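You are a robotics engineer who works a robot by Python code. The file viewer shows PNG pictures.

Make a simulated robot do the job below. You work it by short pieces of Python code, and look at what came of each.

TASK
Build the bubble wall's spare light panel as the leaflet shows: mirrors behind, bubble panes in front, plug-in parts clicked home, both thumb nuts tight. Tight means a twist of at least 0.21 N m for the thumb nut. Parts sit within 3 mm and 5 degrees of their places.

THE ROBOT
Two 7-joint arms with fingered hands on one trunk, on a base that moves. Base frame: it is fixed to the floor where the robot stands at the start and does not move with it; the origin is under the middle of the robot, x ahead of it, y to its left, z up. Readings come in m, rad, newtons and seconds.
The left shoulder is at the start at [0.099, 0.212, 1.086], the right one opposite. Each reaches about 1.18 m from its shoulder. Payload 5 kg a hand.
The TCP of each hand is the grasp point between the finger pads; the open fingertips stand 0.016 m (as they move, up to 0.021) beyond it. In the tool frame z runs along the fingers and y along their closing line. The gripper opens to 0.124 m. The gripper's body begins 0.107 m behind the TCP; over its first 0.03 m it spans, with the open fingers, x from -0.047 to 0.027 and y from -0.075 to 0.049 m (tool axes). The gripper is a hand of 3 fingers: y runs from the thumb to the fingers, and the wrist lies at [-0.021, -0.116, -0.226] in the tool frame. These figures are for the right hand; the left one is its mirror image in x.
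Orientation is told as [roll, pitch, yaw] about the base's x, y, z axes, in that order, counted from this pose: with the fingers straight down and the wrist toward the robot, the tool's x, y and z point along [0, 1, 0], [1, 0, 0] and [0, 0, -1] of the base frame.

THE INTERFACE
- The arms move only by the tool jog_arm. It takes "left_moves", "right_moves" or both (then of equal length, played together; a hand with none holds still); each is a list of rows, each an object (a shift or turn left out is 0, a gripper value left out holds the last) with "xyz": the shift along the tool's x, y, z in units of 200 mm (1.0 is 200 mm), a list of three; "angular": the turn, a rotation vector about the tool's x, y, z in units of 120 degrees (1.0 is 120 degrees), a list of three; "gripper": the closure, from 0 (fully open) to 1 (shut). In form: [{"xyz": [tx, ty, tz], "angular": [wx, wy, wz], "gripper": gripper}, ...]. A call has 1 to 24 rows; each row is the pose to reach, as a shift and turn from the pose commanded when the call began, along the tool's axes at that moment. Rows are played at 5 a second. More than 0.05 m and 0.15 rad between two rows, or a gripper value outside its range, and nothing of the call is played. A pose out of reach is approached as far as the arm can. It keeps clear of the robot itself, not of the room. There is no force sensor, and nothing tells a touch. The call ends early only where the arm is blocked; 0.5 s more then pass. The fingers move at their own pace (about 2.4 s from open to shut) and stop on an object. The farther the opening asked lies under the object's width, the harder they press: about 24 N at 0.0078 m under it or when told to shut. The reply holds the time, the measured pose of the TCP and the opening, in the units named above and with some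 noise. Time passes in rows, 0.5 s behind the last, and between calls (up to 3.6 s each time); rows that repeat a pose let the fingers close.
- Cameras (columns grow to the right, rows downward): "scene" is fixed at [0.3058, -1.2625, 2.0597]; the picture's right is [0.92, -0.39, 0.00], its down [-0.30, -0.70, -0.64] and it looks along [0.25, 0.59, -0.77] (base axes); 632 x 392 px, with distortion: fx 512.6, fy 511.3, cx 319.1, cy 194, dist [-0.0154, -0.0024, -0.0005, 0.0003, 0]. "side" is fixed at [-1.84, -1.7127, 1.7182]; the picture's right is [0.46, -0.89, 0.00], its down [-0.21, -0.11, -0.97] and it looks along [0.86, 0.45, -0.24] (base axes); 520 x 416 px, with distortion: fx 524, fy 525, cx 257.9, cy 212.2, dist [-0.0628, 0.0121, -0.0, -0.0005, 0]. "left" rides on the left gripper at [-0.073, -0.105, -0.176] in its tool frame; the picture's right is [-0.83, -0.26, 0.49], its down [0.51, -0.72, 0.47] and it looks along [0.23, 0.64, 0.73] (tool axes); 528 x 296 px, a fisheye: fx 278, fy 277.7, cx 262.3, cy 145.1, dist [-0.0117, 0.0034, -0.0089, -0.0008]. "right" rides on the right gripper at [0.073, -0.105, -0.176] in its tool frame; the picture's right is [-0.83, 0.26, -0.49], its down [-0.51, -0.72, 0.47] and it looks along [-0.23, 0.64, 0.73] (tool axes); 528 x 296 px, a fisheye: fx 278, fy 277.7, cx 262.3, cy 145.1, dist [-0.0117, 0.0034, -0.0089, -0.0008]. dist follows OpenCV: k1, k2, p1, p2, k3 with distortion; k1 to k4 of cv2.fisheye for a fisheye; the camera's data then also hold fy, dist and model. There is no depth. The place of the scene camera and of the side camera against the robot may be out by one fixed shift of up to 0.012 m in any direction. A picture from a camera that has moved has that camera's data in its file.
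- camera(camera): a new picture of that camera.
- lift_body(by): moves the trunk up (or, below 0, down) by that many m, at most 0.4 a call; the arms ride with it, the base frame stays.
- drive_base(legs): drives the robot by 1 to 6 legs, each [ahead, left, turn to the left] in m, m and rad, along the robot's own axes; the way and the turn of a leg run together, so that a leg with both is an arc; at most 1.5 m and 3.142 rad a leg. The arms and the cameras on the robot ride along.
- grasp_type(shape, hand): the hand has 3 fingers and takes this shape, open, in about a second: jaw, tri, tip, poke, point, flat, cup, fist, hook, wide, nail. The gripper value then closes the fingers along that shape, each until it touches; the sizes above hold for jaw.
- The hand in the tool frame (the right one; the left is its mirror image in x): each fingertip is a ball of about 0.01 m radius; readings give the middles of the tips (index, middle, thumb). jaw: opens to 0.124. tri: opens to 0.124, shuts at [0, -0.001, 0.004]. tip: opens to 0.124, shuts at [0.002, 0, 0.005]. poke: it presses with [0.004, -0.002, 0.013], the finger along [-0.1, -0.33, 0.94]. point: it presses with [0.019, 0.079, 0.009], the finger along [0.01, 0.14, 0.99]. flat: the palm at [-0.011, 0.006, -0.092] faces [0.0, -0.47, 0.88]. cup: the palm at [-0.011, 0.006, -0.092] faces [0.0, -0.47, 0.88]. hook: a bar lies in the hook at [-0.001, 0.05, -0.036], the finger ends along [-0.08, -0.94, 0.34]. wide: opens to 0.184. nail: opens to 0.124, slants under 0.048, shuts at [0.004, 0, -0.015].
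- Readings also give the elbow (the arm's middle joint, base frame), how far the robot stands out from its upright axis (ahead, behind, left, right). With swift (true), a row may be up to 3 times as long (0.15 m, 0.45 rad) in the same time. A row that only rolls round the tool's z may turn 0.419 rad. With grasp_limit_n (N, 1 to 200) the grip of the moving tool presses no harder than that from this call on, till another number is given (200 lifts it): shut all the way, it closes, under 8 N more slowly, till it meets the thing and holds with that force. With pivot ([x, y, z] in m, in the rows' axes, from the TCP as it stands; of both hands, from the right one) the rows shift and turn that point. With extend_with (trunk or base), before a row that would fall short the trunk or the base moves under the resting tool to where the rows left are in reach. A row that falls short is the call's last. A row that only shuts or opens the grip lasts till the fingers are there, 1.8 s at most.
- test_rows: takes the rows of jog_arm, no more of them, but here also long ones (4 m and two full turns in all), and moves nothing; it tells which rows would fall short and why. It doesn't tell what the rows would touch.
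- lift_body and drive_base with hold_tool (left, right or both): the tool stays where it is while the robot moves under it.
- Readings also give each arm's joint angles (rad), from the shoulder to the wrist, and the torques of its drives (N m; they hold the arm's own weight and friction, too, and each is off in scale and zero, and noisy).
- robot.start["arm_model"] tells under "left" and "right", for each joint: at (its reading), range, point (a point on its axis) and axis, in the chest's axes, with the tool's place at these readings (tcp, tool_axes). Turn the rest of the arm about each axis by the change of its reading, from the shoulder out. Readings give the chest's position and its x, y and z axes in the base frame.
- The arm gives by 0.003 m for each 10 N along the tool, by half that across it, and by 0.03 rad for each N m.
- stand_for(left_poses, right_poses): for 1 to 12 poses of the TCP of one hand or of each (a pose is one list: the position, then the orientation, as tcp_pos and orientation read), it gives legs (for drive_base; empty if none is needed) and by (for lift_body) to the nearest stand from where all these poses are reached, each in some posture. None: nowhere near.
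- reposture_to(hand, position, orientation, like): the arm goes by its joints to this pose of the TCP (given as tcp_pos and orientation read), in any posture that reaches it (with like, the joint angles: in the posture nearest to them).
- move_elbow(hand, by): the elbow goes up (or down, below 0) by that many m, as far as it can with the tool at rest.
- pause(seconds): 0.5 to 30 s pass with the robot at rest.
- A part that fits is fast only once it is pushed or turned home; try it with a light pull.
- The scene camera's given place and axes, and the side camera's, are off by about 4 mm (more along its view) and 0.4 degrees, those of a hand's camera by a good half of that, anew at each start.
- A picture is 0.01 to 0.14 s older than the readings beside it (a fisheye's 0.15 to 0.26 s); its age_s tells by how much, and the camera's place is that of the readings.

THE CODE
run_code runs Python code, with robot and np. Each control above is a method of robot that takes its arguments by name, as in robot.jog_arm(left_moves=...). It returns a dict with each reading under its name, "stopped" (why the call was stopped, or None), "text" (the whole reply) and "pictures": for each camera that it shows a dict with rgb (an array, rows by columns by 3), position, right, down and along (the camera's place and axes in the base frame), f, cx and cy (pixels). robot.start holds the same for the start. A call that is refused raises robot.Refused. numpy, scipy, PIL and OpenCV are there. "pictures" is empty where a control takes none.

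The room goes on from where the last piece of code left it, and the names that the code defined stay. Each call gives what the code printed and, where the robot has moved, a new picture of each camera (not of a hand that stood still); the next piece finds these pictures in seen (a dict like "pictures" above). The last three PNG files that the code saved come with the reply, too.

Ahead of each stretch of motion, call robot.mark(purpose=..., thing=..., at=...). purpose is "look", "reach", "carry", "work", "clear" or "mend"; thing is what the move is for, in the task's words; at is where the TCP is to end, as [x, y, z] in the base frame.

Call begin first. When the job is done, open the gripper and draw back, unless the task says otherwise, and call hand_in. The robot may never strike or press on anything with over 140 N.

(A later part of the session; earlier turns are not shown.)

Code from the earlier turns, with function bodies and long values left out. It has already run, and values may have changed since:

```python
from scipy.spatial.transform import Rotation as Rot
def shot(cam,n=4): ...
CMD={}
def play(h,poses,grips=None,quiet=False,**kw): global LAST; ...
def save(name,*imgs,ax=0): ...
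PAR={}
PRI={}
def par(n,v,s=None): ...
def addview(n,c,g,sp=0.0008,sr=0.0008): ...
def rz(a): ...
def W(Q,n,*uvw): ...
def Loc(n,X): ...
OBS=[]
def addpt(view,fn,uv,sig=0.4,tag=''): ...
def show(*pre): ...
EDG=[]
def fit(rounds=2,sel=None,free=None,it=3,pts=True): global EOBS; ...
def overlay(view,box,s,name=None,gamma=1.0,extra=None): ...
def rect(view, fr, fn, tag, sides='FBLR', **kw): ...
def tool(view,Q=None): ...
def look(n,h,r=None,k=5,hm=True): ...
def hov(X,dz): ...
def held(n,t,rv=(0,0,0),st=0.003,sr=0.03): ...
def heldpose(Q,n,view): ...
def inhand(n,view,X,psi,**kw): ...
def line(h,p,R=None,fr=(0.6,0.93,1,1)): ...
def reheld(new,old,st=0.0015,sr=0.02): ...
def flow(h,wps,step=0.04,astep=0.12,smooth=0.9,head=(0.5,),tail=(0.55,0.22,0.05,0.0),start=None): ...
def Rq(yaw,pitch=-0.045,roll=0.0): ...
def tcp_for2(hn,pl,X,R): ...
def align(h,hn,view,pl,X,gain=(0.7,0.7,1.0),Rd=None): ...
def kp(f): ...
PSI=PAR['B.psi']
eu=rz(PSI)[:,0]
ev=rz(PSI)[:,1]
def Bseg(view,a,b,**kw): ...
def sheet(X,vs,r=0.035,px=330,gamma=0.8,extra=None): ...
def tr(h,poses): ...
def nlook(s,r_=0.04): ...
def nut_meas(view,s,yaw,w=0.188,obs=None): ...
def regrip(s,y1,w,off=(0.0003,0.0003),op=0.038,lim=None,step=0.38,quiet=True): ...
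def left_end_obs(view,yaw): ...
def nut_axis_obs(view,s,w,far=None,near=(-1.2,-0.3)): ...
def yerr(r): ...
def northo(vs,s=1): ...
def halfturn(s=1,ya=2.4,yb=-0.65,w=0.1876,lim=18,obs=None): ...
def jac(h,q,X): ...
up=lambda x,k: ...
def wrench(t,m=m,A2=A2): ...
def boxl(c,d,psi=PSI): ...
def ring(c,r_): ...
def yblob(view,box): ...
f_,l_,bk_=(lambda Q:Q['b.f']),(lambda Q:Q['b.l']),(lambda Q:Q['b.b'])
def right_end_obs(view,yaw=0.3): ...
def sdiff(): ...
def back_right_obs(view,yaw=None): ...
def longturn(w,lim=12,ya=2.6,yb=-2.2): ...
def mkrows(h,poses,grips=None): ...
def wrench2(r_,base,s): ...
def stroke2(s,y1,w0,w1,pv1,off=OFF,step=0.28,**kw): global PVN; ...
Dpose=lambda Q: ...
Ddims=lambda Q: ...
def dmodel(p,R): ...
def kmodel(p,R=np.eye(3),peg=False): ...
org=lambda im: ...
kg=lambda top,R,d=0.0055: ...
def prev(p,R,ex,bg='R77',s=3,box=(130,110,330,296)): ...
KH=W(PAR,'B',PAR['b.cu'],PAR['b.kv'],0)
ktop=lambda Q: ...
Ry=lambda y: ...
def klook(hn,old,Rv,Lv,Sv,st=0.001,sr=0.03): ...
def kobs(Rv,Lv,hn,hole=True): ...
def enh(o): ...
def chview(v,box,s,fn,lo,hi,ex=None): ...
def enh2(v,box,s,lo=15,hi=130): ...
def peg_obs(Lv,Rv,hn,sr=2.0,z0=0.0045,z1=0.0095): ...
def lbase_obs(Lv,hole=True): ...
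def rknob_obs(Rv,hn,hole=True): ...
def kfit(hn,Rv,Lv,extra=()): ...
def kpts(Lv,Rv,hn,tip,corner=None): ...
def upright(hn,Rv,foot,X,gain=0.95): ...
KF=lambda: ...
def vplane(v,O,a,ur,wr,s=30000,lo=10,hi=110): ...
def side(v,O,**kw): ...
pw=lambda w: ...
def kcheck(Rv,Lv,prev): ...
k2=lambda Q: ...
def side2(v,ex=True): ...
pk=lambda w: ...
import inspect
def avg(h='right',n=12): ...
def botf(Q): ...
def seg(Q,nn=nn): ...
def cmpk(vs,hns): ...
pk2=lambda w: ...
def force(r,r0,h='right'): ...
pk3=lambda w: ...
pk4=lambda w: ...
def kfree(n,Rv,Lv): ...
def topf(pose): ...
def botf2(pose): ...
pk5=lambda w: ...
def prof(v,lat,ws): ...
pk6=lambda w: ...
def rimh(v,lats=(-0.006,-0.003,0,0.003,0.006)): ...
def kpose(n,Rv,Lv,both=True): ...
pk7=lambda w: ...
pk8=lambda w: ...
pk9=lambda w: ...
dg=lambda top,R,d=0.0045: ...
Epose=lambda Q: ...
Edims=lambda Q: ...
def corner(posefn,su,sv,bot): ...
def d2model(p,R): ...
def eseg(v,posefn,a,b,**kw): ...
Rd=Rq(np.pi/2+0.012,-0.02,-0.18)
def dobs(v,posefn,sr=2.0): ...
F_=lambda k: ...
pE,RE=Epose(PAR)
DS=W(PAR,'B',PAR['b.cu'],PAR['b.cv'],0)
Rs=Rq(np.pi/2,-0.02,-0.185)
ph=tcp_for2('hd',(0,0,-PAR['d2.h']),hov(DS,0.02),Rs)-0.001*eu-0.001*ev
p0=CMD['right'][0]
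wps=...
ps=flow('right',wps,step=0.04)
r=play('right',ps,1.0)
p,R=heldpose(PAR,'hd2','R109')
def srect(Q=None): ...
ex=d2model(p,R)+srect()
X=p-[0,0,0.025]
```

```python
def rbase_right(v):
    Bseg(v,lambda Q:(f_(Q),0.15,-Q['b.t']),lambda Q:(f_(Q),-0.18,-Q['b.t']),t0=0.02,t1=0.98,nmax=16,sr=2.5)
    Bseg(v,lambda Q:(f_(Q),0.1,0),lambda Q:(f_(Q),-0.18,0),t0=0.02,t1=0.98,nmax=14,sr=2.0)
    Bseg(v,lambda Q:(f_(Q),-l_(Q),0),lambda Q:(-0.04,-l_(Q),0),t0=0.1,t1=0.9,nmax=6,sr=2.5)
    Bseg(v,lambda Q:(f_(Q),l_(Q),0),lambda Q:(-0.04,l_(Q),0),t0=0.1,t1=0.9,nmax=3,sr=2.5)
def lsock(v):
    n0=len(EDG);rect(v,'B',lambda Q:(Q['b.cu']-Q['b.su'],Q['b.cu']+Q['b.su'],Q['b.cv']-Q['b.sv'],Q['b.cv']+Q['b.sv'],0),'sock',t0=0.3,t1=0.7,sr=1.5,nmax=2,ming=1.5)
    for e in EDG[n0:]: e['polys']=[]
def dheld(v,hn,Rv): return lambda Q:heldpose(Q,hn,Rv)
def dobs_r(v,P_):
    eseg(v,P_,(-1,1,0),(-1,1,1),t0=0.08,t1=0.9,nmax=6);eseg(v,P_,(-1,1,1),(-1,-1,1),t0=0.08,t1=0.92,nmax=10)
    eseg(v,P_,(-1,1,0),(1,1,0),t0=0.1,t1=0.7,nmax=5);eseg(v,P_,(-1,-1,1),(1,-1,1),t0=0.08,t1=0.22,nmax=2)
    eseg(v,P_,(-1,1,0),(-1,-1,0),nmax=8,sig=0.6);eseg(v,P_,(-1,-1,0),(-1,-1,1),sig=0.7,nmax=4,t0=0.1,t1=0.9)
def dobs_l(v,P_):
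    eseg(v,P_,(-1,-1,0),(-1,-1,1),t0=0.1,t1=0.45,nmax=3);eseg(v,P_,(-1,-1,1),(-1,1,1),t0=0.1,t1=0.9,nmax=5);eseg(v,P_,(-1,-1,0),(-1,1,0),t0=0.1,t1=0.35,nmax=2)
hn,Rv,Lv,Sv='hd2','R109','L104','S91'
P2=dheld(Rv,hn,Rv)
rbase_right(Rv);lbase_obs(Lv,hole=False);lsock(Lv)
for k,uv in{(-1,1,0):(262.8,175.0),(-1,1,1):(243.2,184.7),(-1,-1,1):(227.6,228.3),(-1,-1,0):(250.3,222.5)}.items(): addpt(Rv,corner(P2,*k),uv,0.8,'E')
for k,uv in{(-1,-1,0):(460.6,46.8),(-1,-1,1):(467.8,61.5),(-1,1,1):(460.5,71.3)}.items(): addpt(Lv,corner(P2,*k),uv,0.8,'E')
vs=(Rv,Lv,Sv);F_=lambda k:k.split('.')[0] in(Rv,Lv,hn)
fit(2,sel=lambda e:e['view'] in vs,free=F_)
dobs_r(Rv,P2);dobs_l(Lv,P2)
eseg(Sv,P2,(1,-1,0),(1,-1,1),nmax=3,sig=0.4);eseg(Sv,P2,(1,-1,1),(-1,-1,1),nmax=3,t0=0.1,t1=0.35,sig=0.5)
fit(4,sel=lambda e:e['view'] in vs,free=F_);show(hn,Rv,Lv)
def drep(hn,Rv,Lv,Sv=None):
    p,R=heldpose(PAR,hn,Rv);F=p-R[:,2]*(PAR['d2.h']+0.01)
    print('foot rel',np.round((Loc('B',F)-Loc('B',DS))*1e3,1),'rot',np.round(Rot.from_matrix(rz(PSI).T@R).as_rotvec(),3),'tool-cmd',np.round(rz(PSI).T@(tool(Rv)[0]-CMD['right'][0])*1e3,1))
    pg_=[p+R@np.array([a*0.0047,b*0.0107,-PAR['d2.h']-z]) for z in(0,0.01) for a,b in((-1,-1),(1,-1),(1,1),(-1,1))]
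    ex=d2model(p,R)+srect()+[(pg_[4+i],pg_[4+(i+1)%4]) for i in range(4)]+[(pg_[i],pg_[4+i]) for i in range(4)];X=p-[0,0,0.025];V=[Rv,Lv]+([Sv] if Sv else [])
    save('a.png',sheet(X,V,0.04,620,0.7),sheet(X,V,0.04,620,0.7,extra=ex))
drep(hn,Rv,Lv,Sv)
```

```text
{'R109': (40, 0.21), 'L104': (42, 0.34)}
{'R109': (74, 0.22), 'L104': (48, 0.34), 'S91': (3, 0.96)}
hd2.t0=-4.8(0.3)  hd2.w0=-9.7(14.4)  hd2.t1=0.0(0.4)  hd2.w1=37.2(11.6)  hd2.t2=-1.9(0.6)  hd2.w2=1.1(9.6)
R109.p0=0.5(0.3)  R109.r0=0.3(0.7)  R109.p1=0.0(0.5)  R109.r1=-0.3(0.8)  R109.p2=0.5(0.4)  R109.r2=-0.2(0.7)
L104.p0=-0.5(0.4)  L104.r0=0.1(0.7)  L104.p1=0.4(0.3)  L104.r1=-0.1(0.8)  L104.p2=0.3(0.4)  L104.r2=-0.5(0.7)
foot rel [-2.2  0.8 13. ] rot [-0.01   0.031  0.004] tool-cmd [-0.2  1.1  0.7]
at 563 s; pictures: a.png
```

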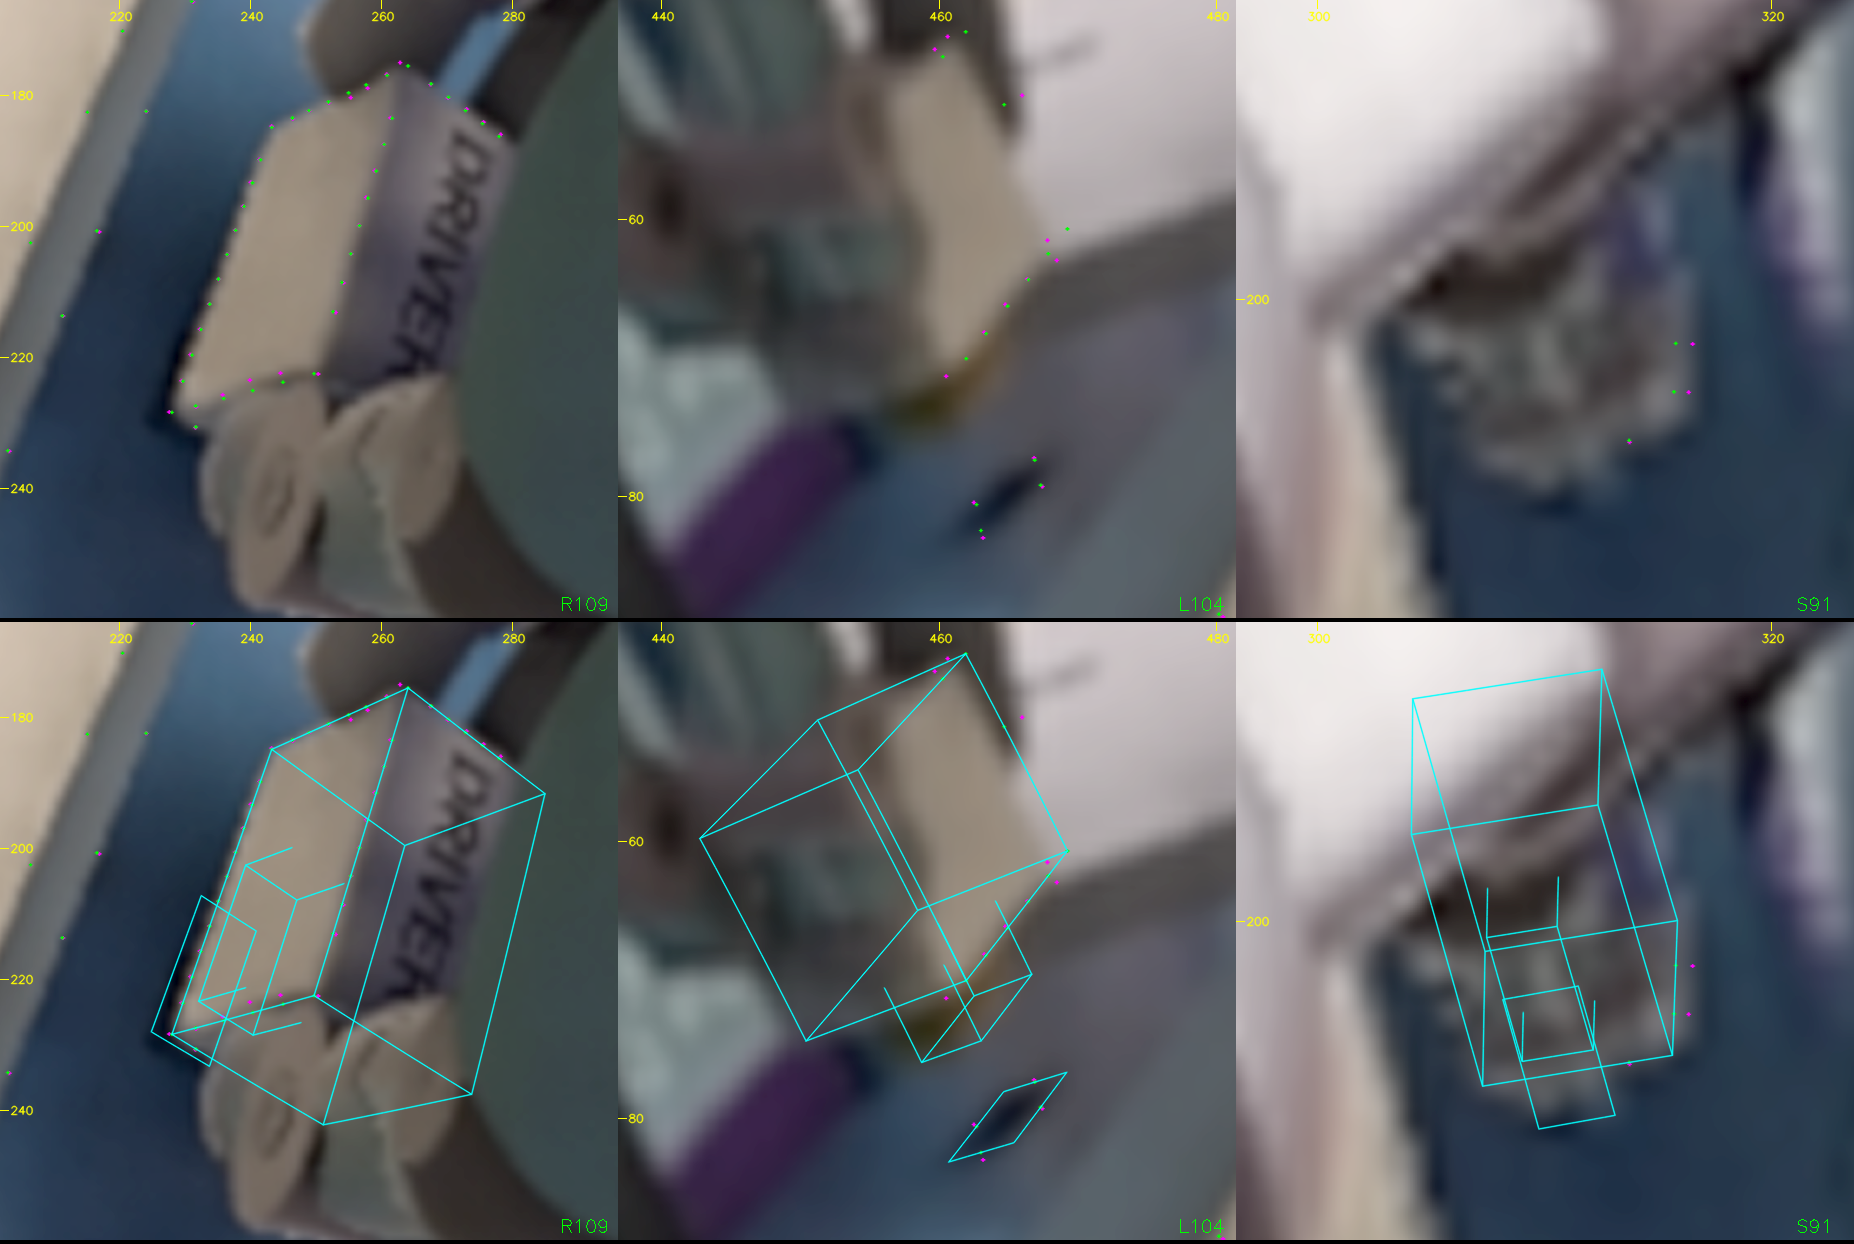

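```python
EDG[:]=[e for e in EDG if not(e['view']=='L104' and e['tag']=='E')]
for o in OBS:
    if o['view']=='L104' and o['tag']=='E': o['sig']=0.45
def dobs_l(v,P_,sr=1.3):
    eseg(v,P_,(-1,-1,0),(-1,-1,1),t0=0.08,t1=0.35,nmax=3,sr=sr,pol=0);eseg(v,P_,(-1,-1,1),(-1,1,1),t0=0.15,t1=0.9,nmax=5,sr=sr)
par('d2.u',0.013,0.0015);par('d2.v',0.022,0.0015);par('d2.h',0.027,0.002)
vs=(Rv,Lv,Sv,'R106','R107','S89');F_=lambda k:k.split('.')[0] in(Rv,Lv,hn,'R106','R107','E','d2')
fit(3,sel=lambda e:e['view'] in vs,free=F_);show(hn,'d2','E.')
dobs_l(Lv,P2)
fit(4,sel=lambda e:e['view'] in vs,free=F_);show(hn,'d2','E.',Rv,Lv)
drep(hn,Rv,Lv,Sv)
save('b.png',side('L104',DS,ur=(-0.035,0.035),wr=(-0.012,0.06),s=14000,lo=20,hi=150))
```

```text
{'R106': (36, 0.31), 'R109': (75, 0.24), 'L104': (42, 0.31), 'S89': (12, 0.37), 'R107': (29, 0.43), 'S91': (3, 0.66)}
hd2.t0=-5.3(0.3)  hd2.w0=-18.9(13.6)  hd2.t1=0.8(0.4)  hd2.w1=34.4(12.3)  hd2.t2=-1.0(0.6)  hd2.w2=0.5(10.2)
d2.u=12.5(0.2)  d2.v=21.8(0.2)  d2.h=27.2(0.4)
E.x=691.0(0.7)  E.y=-770.2(0.7)  E.z=892.2(1.3)  E.psi=-162.7(7.8)
{'R106': (36, 0.28), 'R109': (81, 0.29), 'L104': (46, 0.3), 'S89': (12, 0.32), 'R107': (29, 0.41), 'S91': (3, 0.97)}
hd2.t0=-5.2(0.3)  hd2.w0=-17.6(13.0)  hd2.t1=0.5(0.4)  hd2.w1=37.9(12.2)  hd2.t2=-1.4(0.6)  hd2.w2=0.3(9.9)
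d2.u=12.5(0.2)  d2.v=21.8(0.2)  d2.h=27.0(0.3)
E.x=690.9(0.7)  E.y=-770.3(0.7)  E.z=892.4(1.3)  E.psi=-163.2(7.8)
R109.p0=1.0(0.3)  R109.r0=0.4(0.7)  R109.p1=2.0(0.3)  R109.r1=-0.3(0.8)  R109.p2=0.4(0.4)  R109.r2=0.2(0.7)
L104.p0=-0.8(0.4)  L104.r0=0.2(0.7)  L104.p1=0.5(0.4)  L104.r1=-0.1(0.8)  L104.p2=0.3(0.4)  L104.r2=-0.7(0.7)
foot rel [-1.6  3.  12.3] rot [-0.018  0.031  0.004] tool-cmd [-0.1  3.2  0.6]
at 563 s; pictures: a.png, b.png
```

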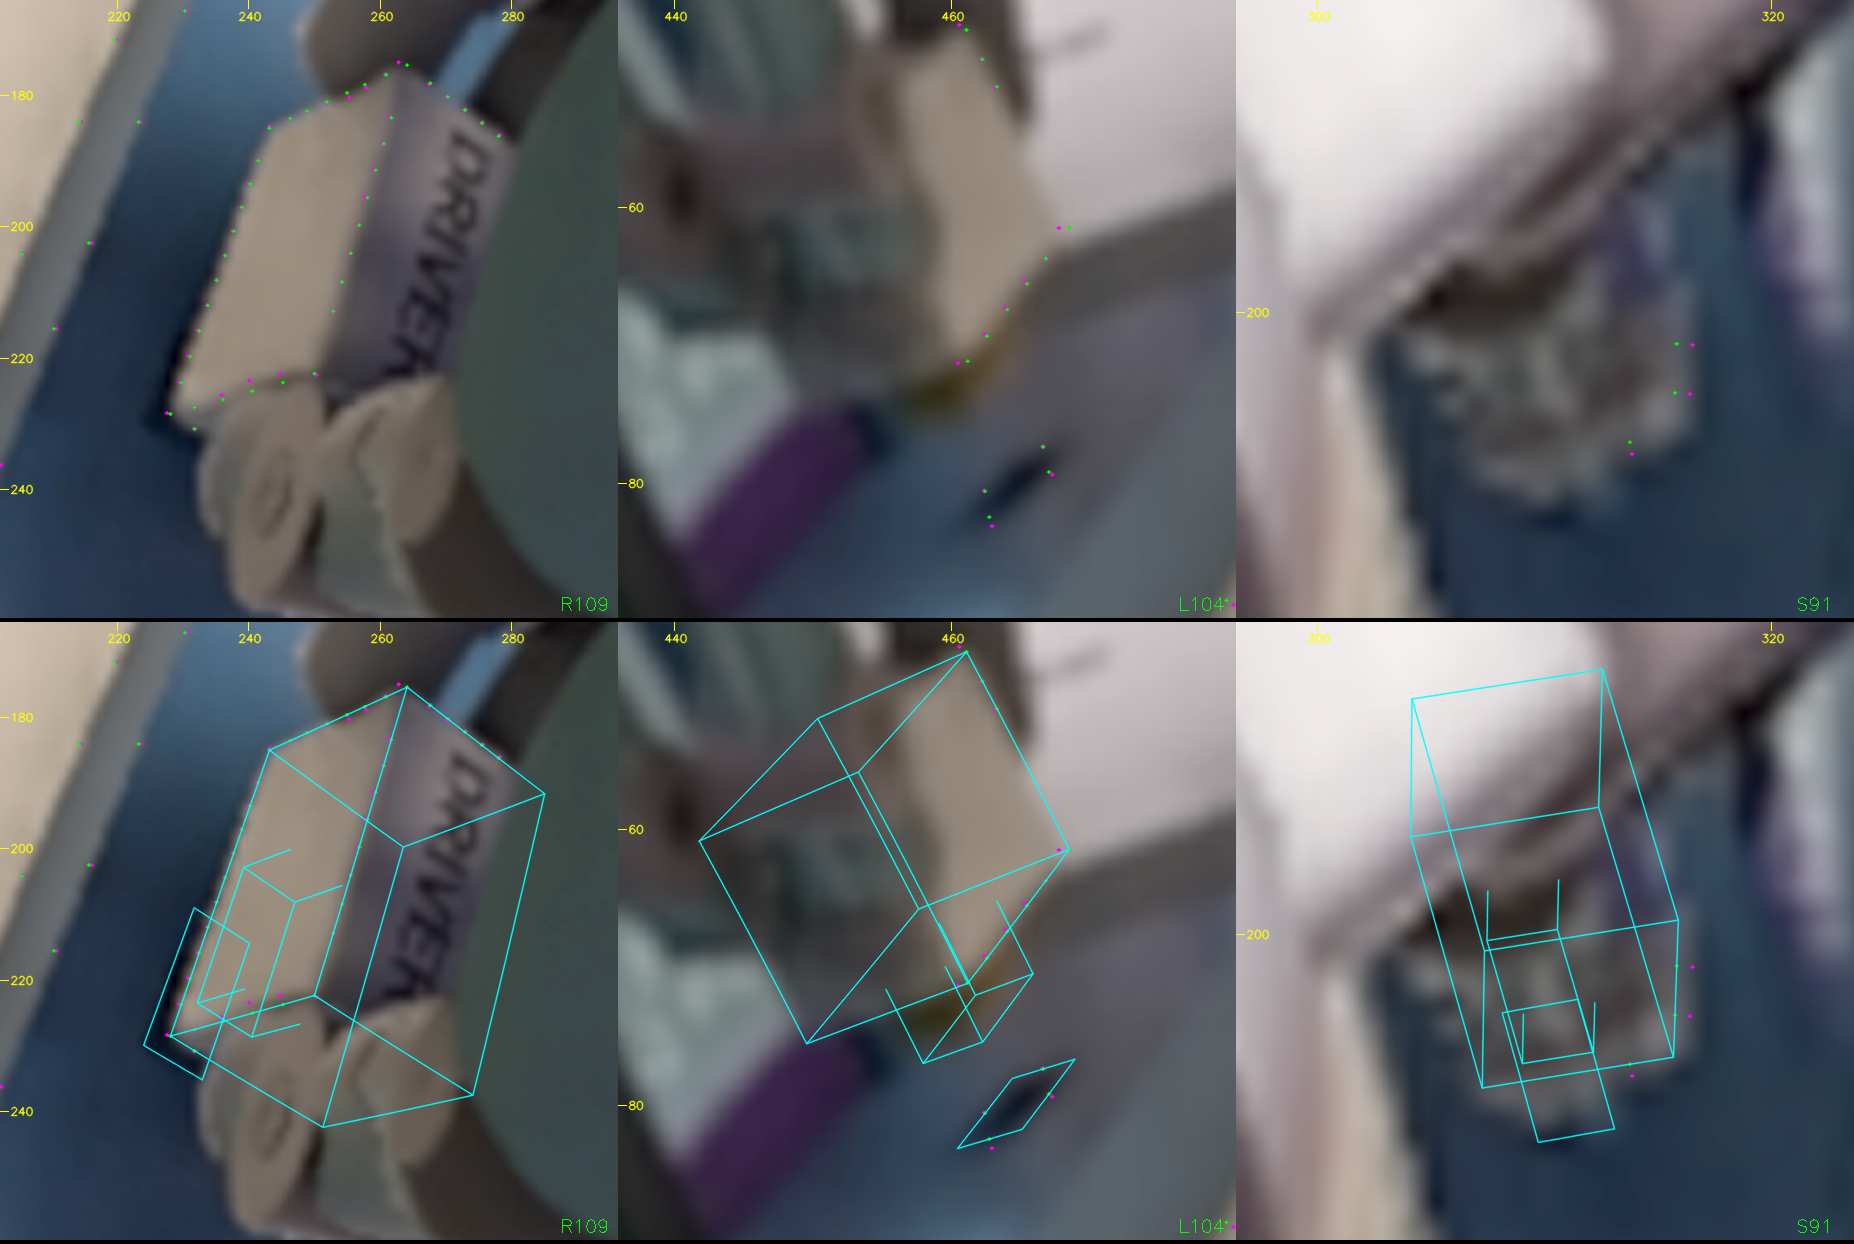

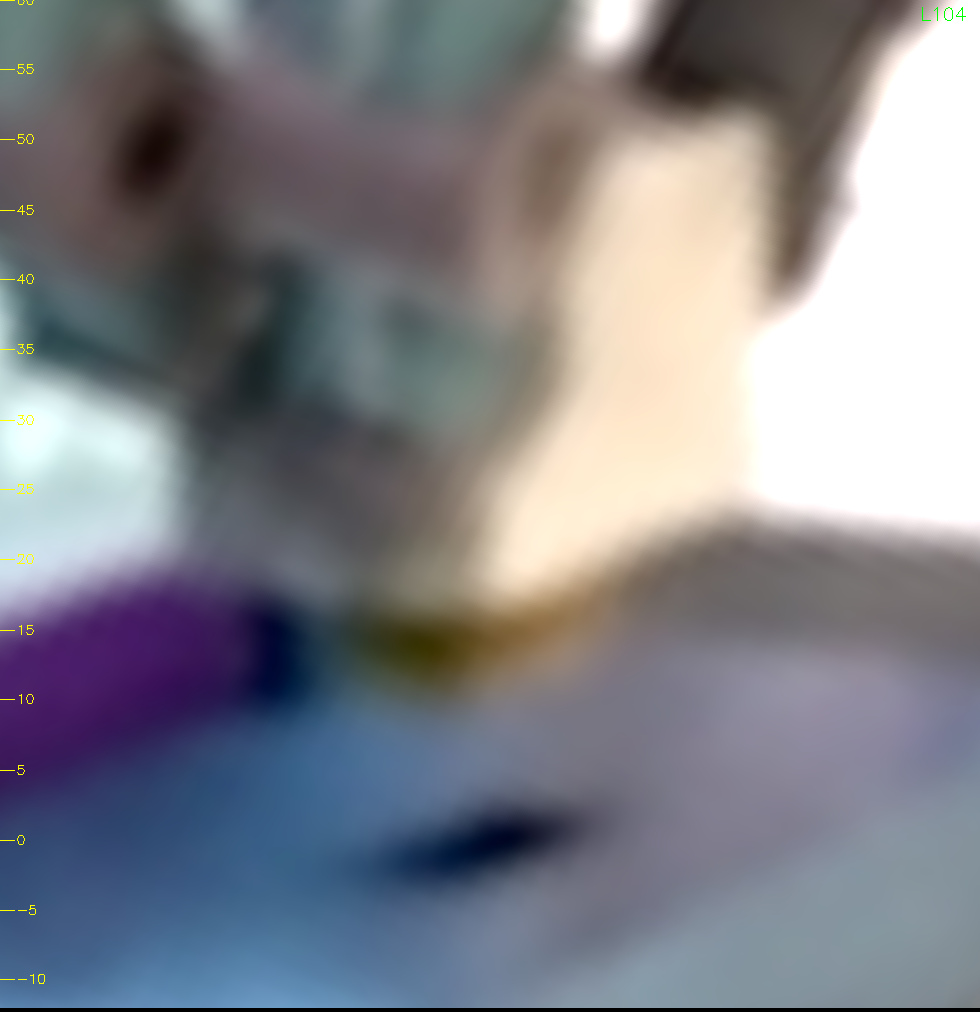

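```python
def bmodel():
    Q=PAR;P_=[W(Q,'B',u,v,w) for w in(0,-Q['b.t']) for u,v in((f_(Q),-l_(Q)),(bk_(Q),-l_(Q)),(bk_(Q),l_(Q)),(f_(Q),l_(Q)))]
    ex=[(P_[i],P_[j]) for i,j in((0,1),(2,3),(3,0),(7,4),(0,4),(3,7))]
    U,O,I=Q['b.eu'],Q['b.eo'],Q['b.ei']
    ex+=[(W(Q,'B',-U,-O,0),W(Q,'B',-U,-O,0.15)),(W(Q,'B',-U,-I,0),W(Q,'B',-U,-I,0.15)),(W(Q,'B',-U,-I,0),W(Q,'B',-U,-O,0))]
    return ex
ex=bmodel()+srect()+kmodel(hov(KH,0.0212))
save('a.png',np.concatenate([overlay('R109',(170,215,280,296),9,gamma=0.6),overlay('R109',(170,215,280,296),9,gamma=0.6,extra=ex)],1))
save('b.png',np.concatenate([overlay('R109',(255,40,320,105),12,gamma=0.7),overlay('R109',(255,40,320,105),12,gamma=0.7,extra=ex)],1))
```

```text
at 563 s; pictures: a.png, b.png
```

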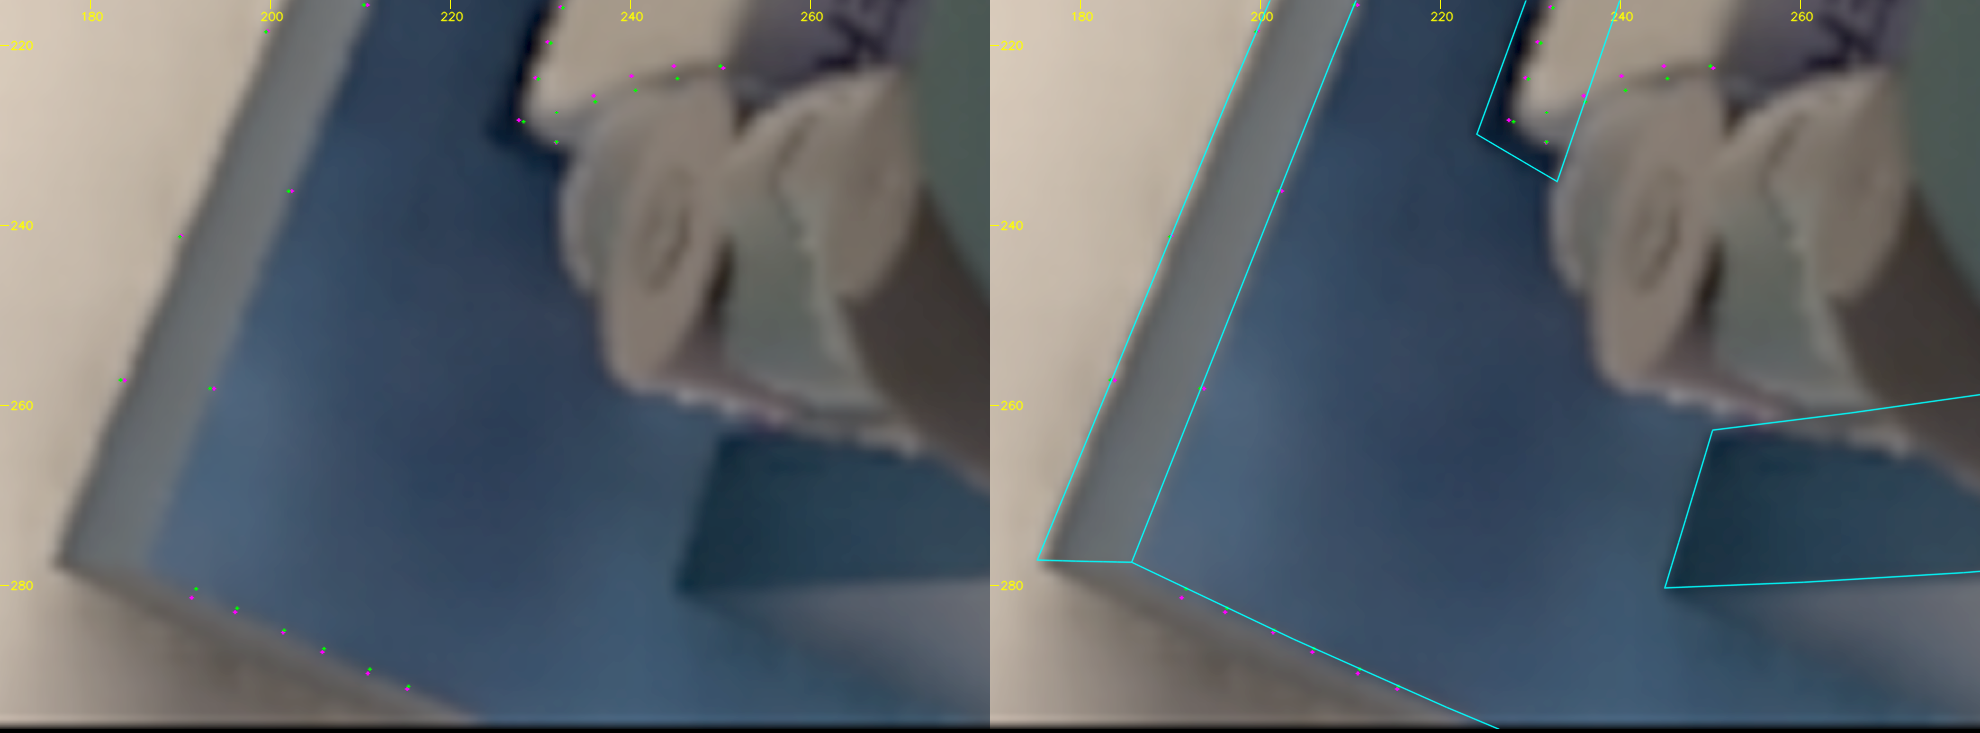

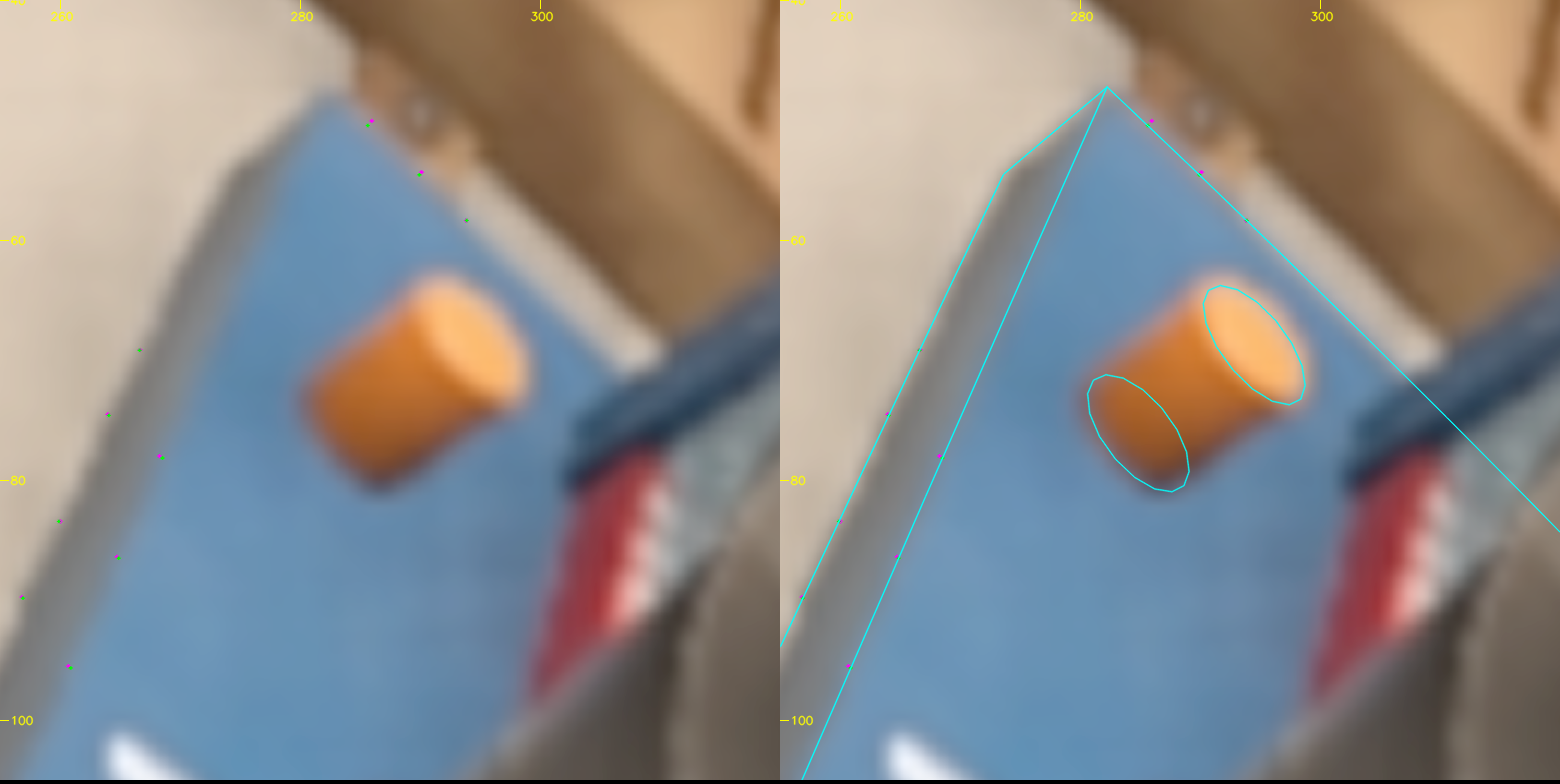

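```python
def rpillar(v):
    U,O=(lambda Q:Q['b.eu']),(lambda Q:Q['b.eo'])
    Bseg(v,lambda Q:(-U(Q),-O(Q),0.003),lambda Q:(-U(Q),-O(Q),0.05),t0=0.05,t1=0.95,nmax=6,sr=2.0)
    Bseg(v,lambda Q:(-U(Q),-Q['b.ei'],0),lambda Q:(-U(Q),-O(Q),0),t0=0.2,t1=0.85,nmax=3,sr=2.0)
    Bseg(v,lambda Q:(f_(Q),-l_(Q),-Q['b.t']),lambda Q:(-0.04,-l_(Q),-Q['b.t']),t0=0.1,t1=0.9,nmax=5,sr=2.0)
def loosen(v,s=0.002):
    for k in range(3): PRI[f'{v}.p{k}']=(0.0,s)
rpillar(Rv);loosen(Rv)
fit(4,sel=lambda e:e['view'] in vs,free=F_);show(hn,'d2',Rv,Lv)
drep(hn,Rv,Lv,Sv)
```

```text
{'R106': (36, 0.29), 'R109': (92, 0.28), 'L104': (48, 0.26), 'S89': (12, 0.32), 'R107': (29, 0.41), 'S91': (3, 1.03)}
hd2.t0=-5.1(0.3)  hd2.w0=-17.4(13.0)  hd2.t1=0.4(0.4)  hd2.w1=36.8(12.1)  hd2.t2=-1.6(0.6)  hd2.w2=-1.1(9.8)
d2.u=12.5(0.2)  d2.v=21.8(0.2)  d2.h=27.0(0.3)
R109.p0=1.3(0.3)  R109.r0=-0.3(0.7)  R109.p1=2.6(0.2)  R109.r1=0.1(0.8)  R109.p2=0.5(0.5)  R109.r2=0.1(0.7)
L104.p0=-0.7(0.4)  L104.r0=0.2(0.7)  L104.p1=0.5(0.3)  L104.r1=-0.1(0.8)  L104.p2=0.3(0.4)  L104.r2=-0.7(0.7)
foot rel [-1.6  3.4 12.4] rot [-0.019  0.03   0.002] tool-cmd [0.1 3.7 0.6]
at 563 s; pictures: a.png
```

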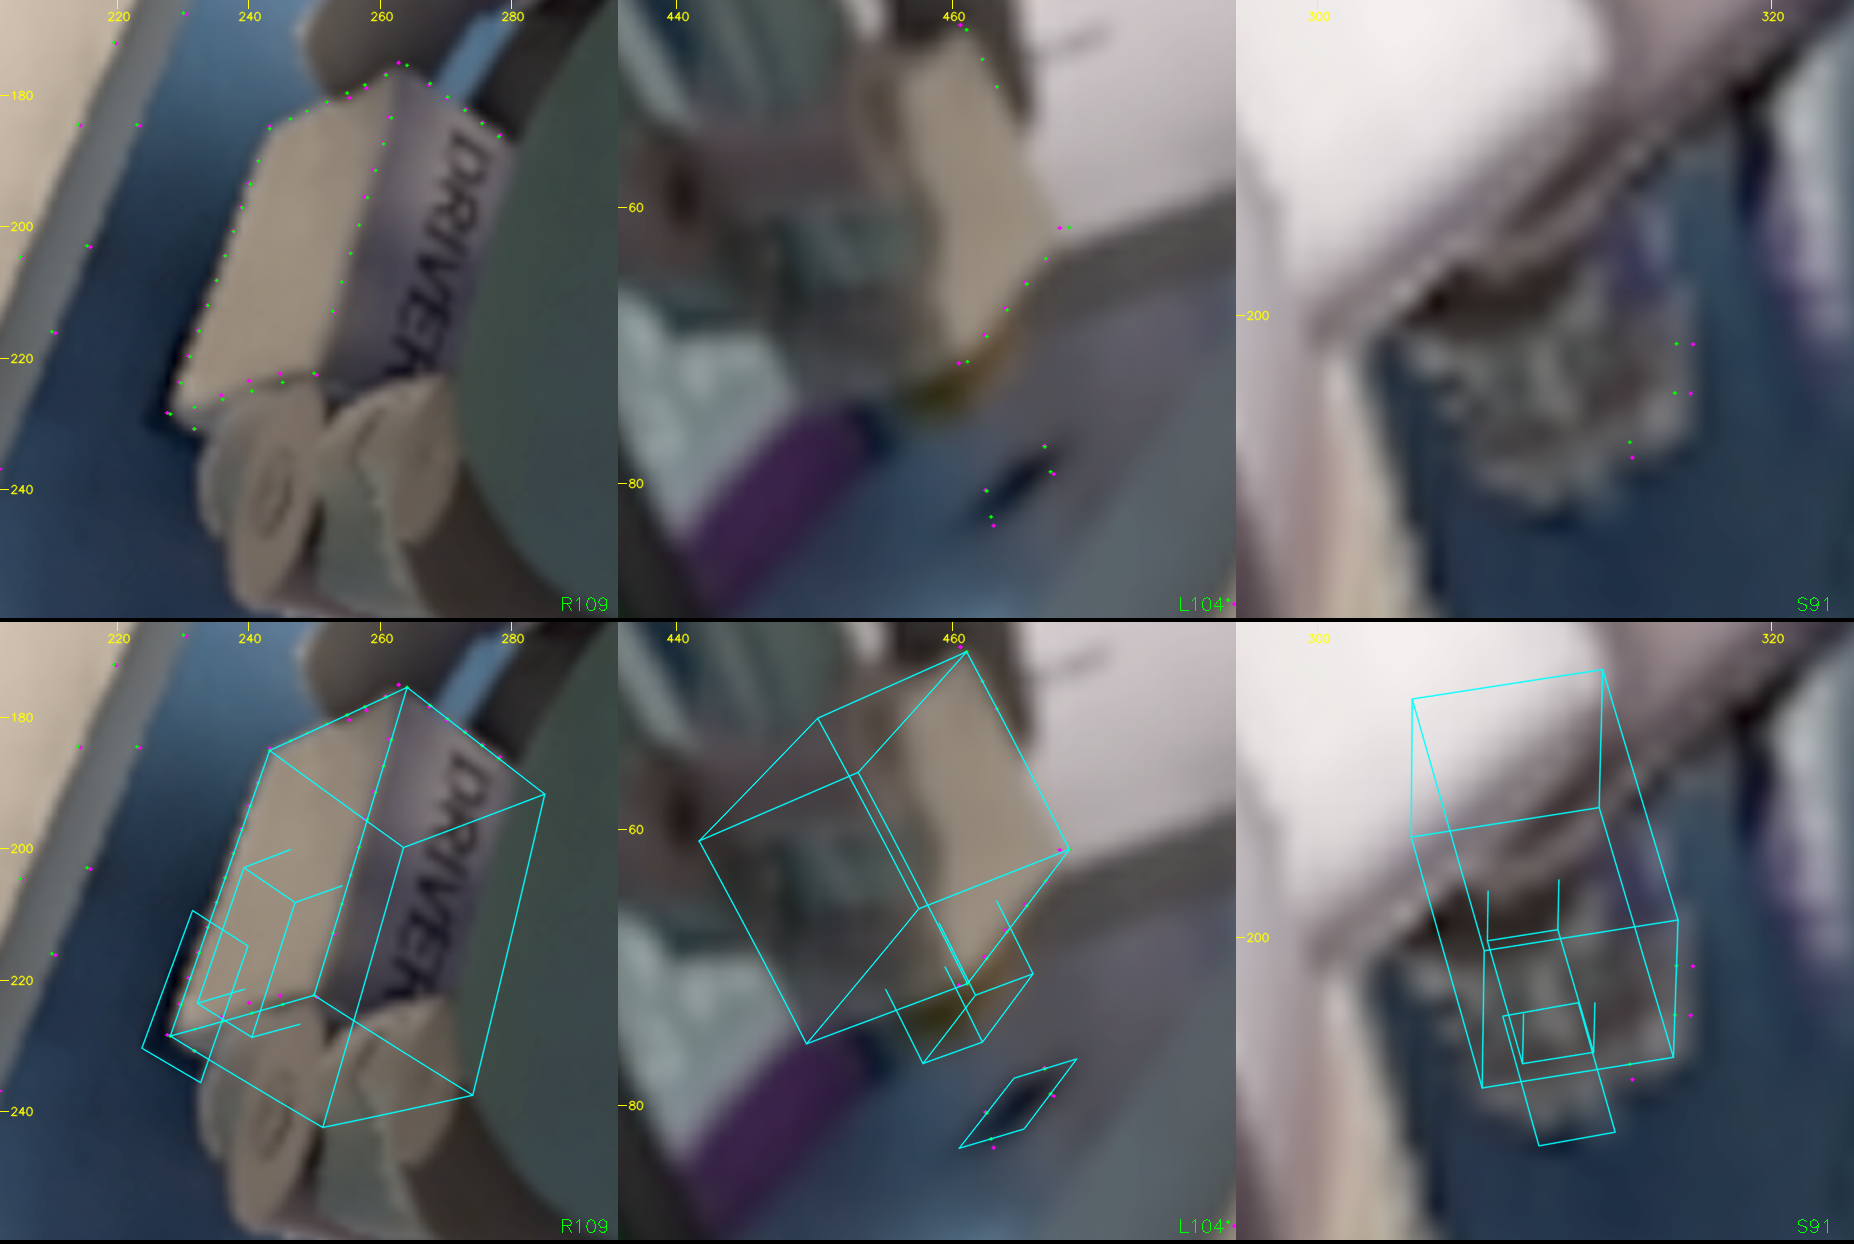

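```python
DF=lambda:(0,0,-PAR['d2.h']-0.01)
pn,Rn=align('right','hd2','R109',DF(),hov(DS,0.0035)-0.0005*eu,gain=(0.8,0.8,1.0))
print(np.round(Loc('B',pn)*1e3,1),np.round(rz(PSI).T@Rn,3))
r=play('right',line('right',pn,Rn,fr=(0.45,0.8,0.97,1,1)),1.0)
def dlook(hn,old,Rv,Lv,Sv,st=0.0005,sr=0.01,sock=True):
    look(Rv,'right',k=12,hm=False);look(Lv,'left',k=16,hm=False);addview(Sv,shot('scene',8),'scene');reheld(hn,old,st,sr)
    loosen(Rv)
    for k in range(3): PAR[f'{Rv}.p{k}']=PAR[f'R109.p{k}']
    rbase_right(Rv);rpillar(Rv);lbase_obs(Lv,hole=False)
    if sock: lsock(Lv)
    P_=dheld(Rv,hn,Rv);fit(3,sel=lambda e:e['view'] in(Rv,Lv),free=lambda k:k.split('.')[0] in(Rv,Lv))
    dobs_r(Rv,P_);dobs_l(Lv,P_)
    fit(4,sel=lambda e:e['view'] in(Rv,Lv),free=lambda k:k.split('.')[0] in(Rv,Lv,hn));show(hn,Rv,Lv);drep(hn,Rv,Lv,Sv)
dlook('hd3','hd2','R110','L105','S92',sock=False)
save('b.png',np.concatenate([side(v,DS,ur=(-0.028,0.028),wr=(-0.012,0.05),s=14000,lo=20,hi=150) for v in('L104','L105')],1))
```

```text
[ -58.  -124.    37.2] [[-0.978  0.002  0.208]
 [ 0.009  0.999  0.034]
 [-0.208  0.035 -0.978]]
right t 564.3 stop None pos [ 0.6493 -0.3914  0.9112] err mm [0.  1.5 0.9] rot err [-0.004  0.005  0.004] open 0.0395
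   q [-0.098, 1.759, 0.724, 1.922, 2.201, -0.986, -1.154] tq [23.61, 16.9, 16.24, -1.5, 1.26, 0.71, -0.04]
{'R110': (50, 0.26), 'L105': (31, 0.19)}
{'R110': (84, 0.27), 'L105': (37, 0.23)}
hd3.t0=-5.0(0.2)  hd3.w0=-17.7(8.9)  hd3.t1=0.4(0.3)  hd3.w1=35.2(8.1)  hd3.t2=-1.7(0.3)  hd3.w2=-3.4(7.2)
R110.p0=1.2(0.3)  R110.r0=0.1(0.7)  R110.p1=2.0(0.2)  R110.r1=-0.0(0.8)  R110.p2=0.0(0.4)  R110.r2=-0.2(0.7)
L105.p0=-0.4(0.4)  L105.r0=0.2(0.7)  L105.p1=0.6(0.4)  L105.r1=-0.1(0.8)  L105.p2=0.3(0.4)  L105.r2=-0.5(0.7)
foot rel [-0.6 -0.2  2.7] rot [-0.009  0.01  -0.001] tool-cmd [ 0.2  3.7 -0.2]
at 564 s; pictures: scene, right, side, a.png, b.png
```

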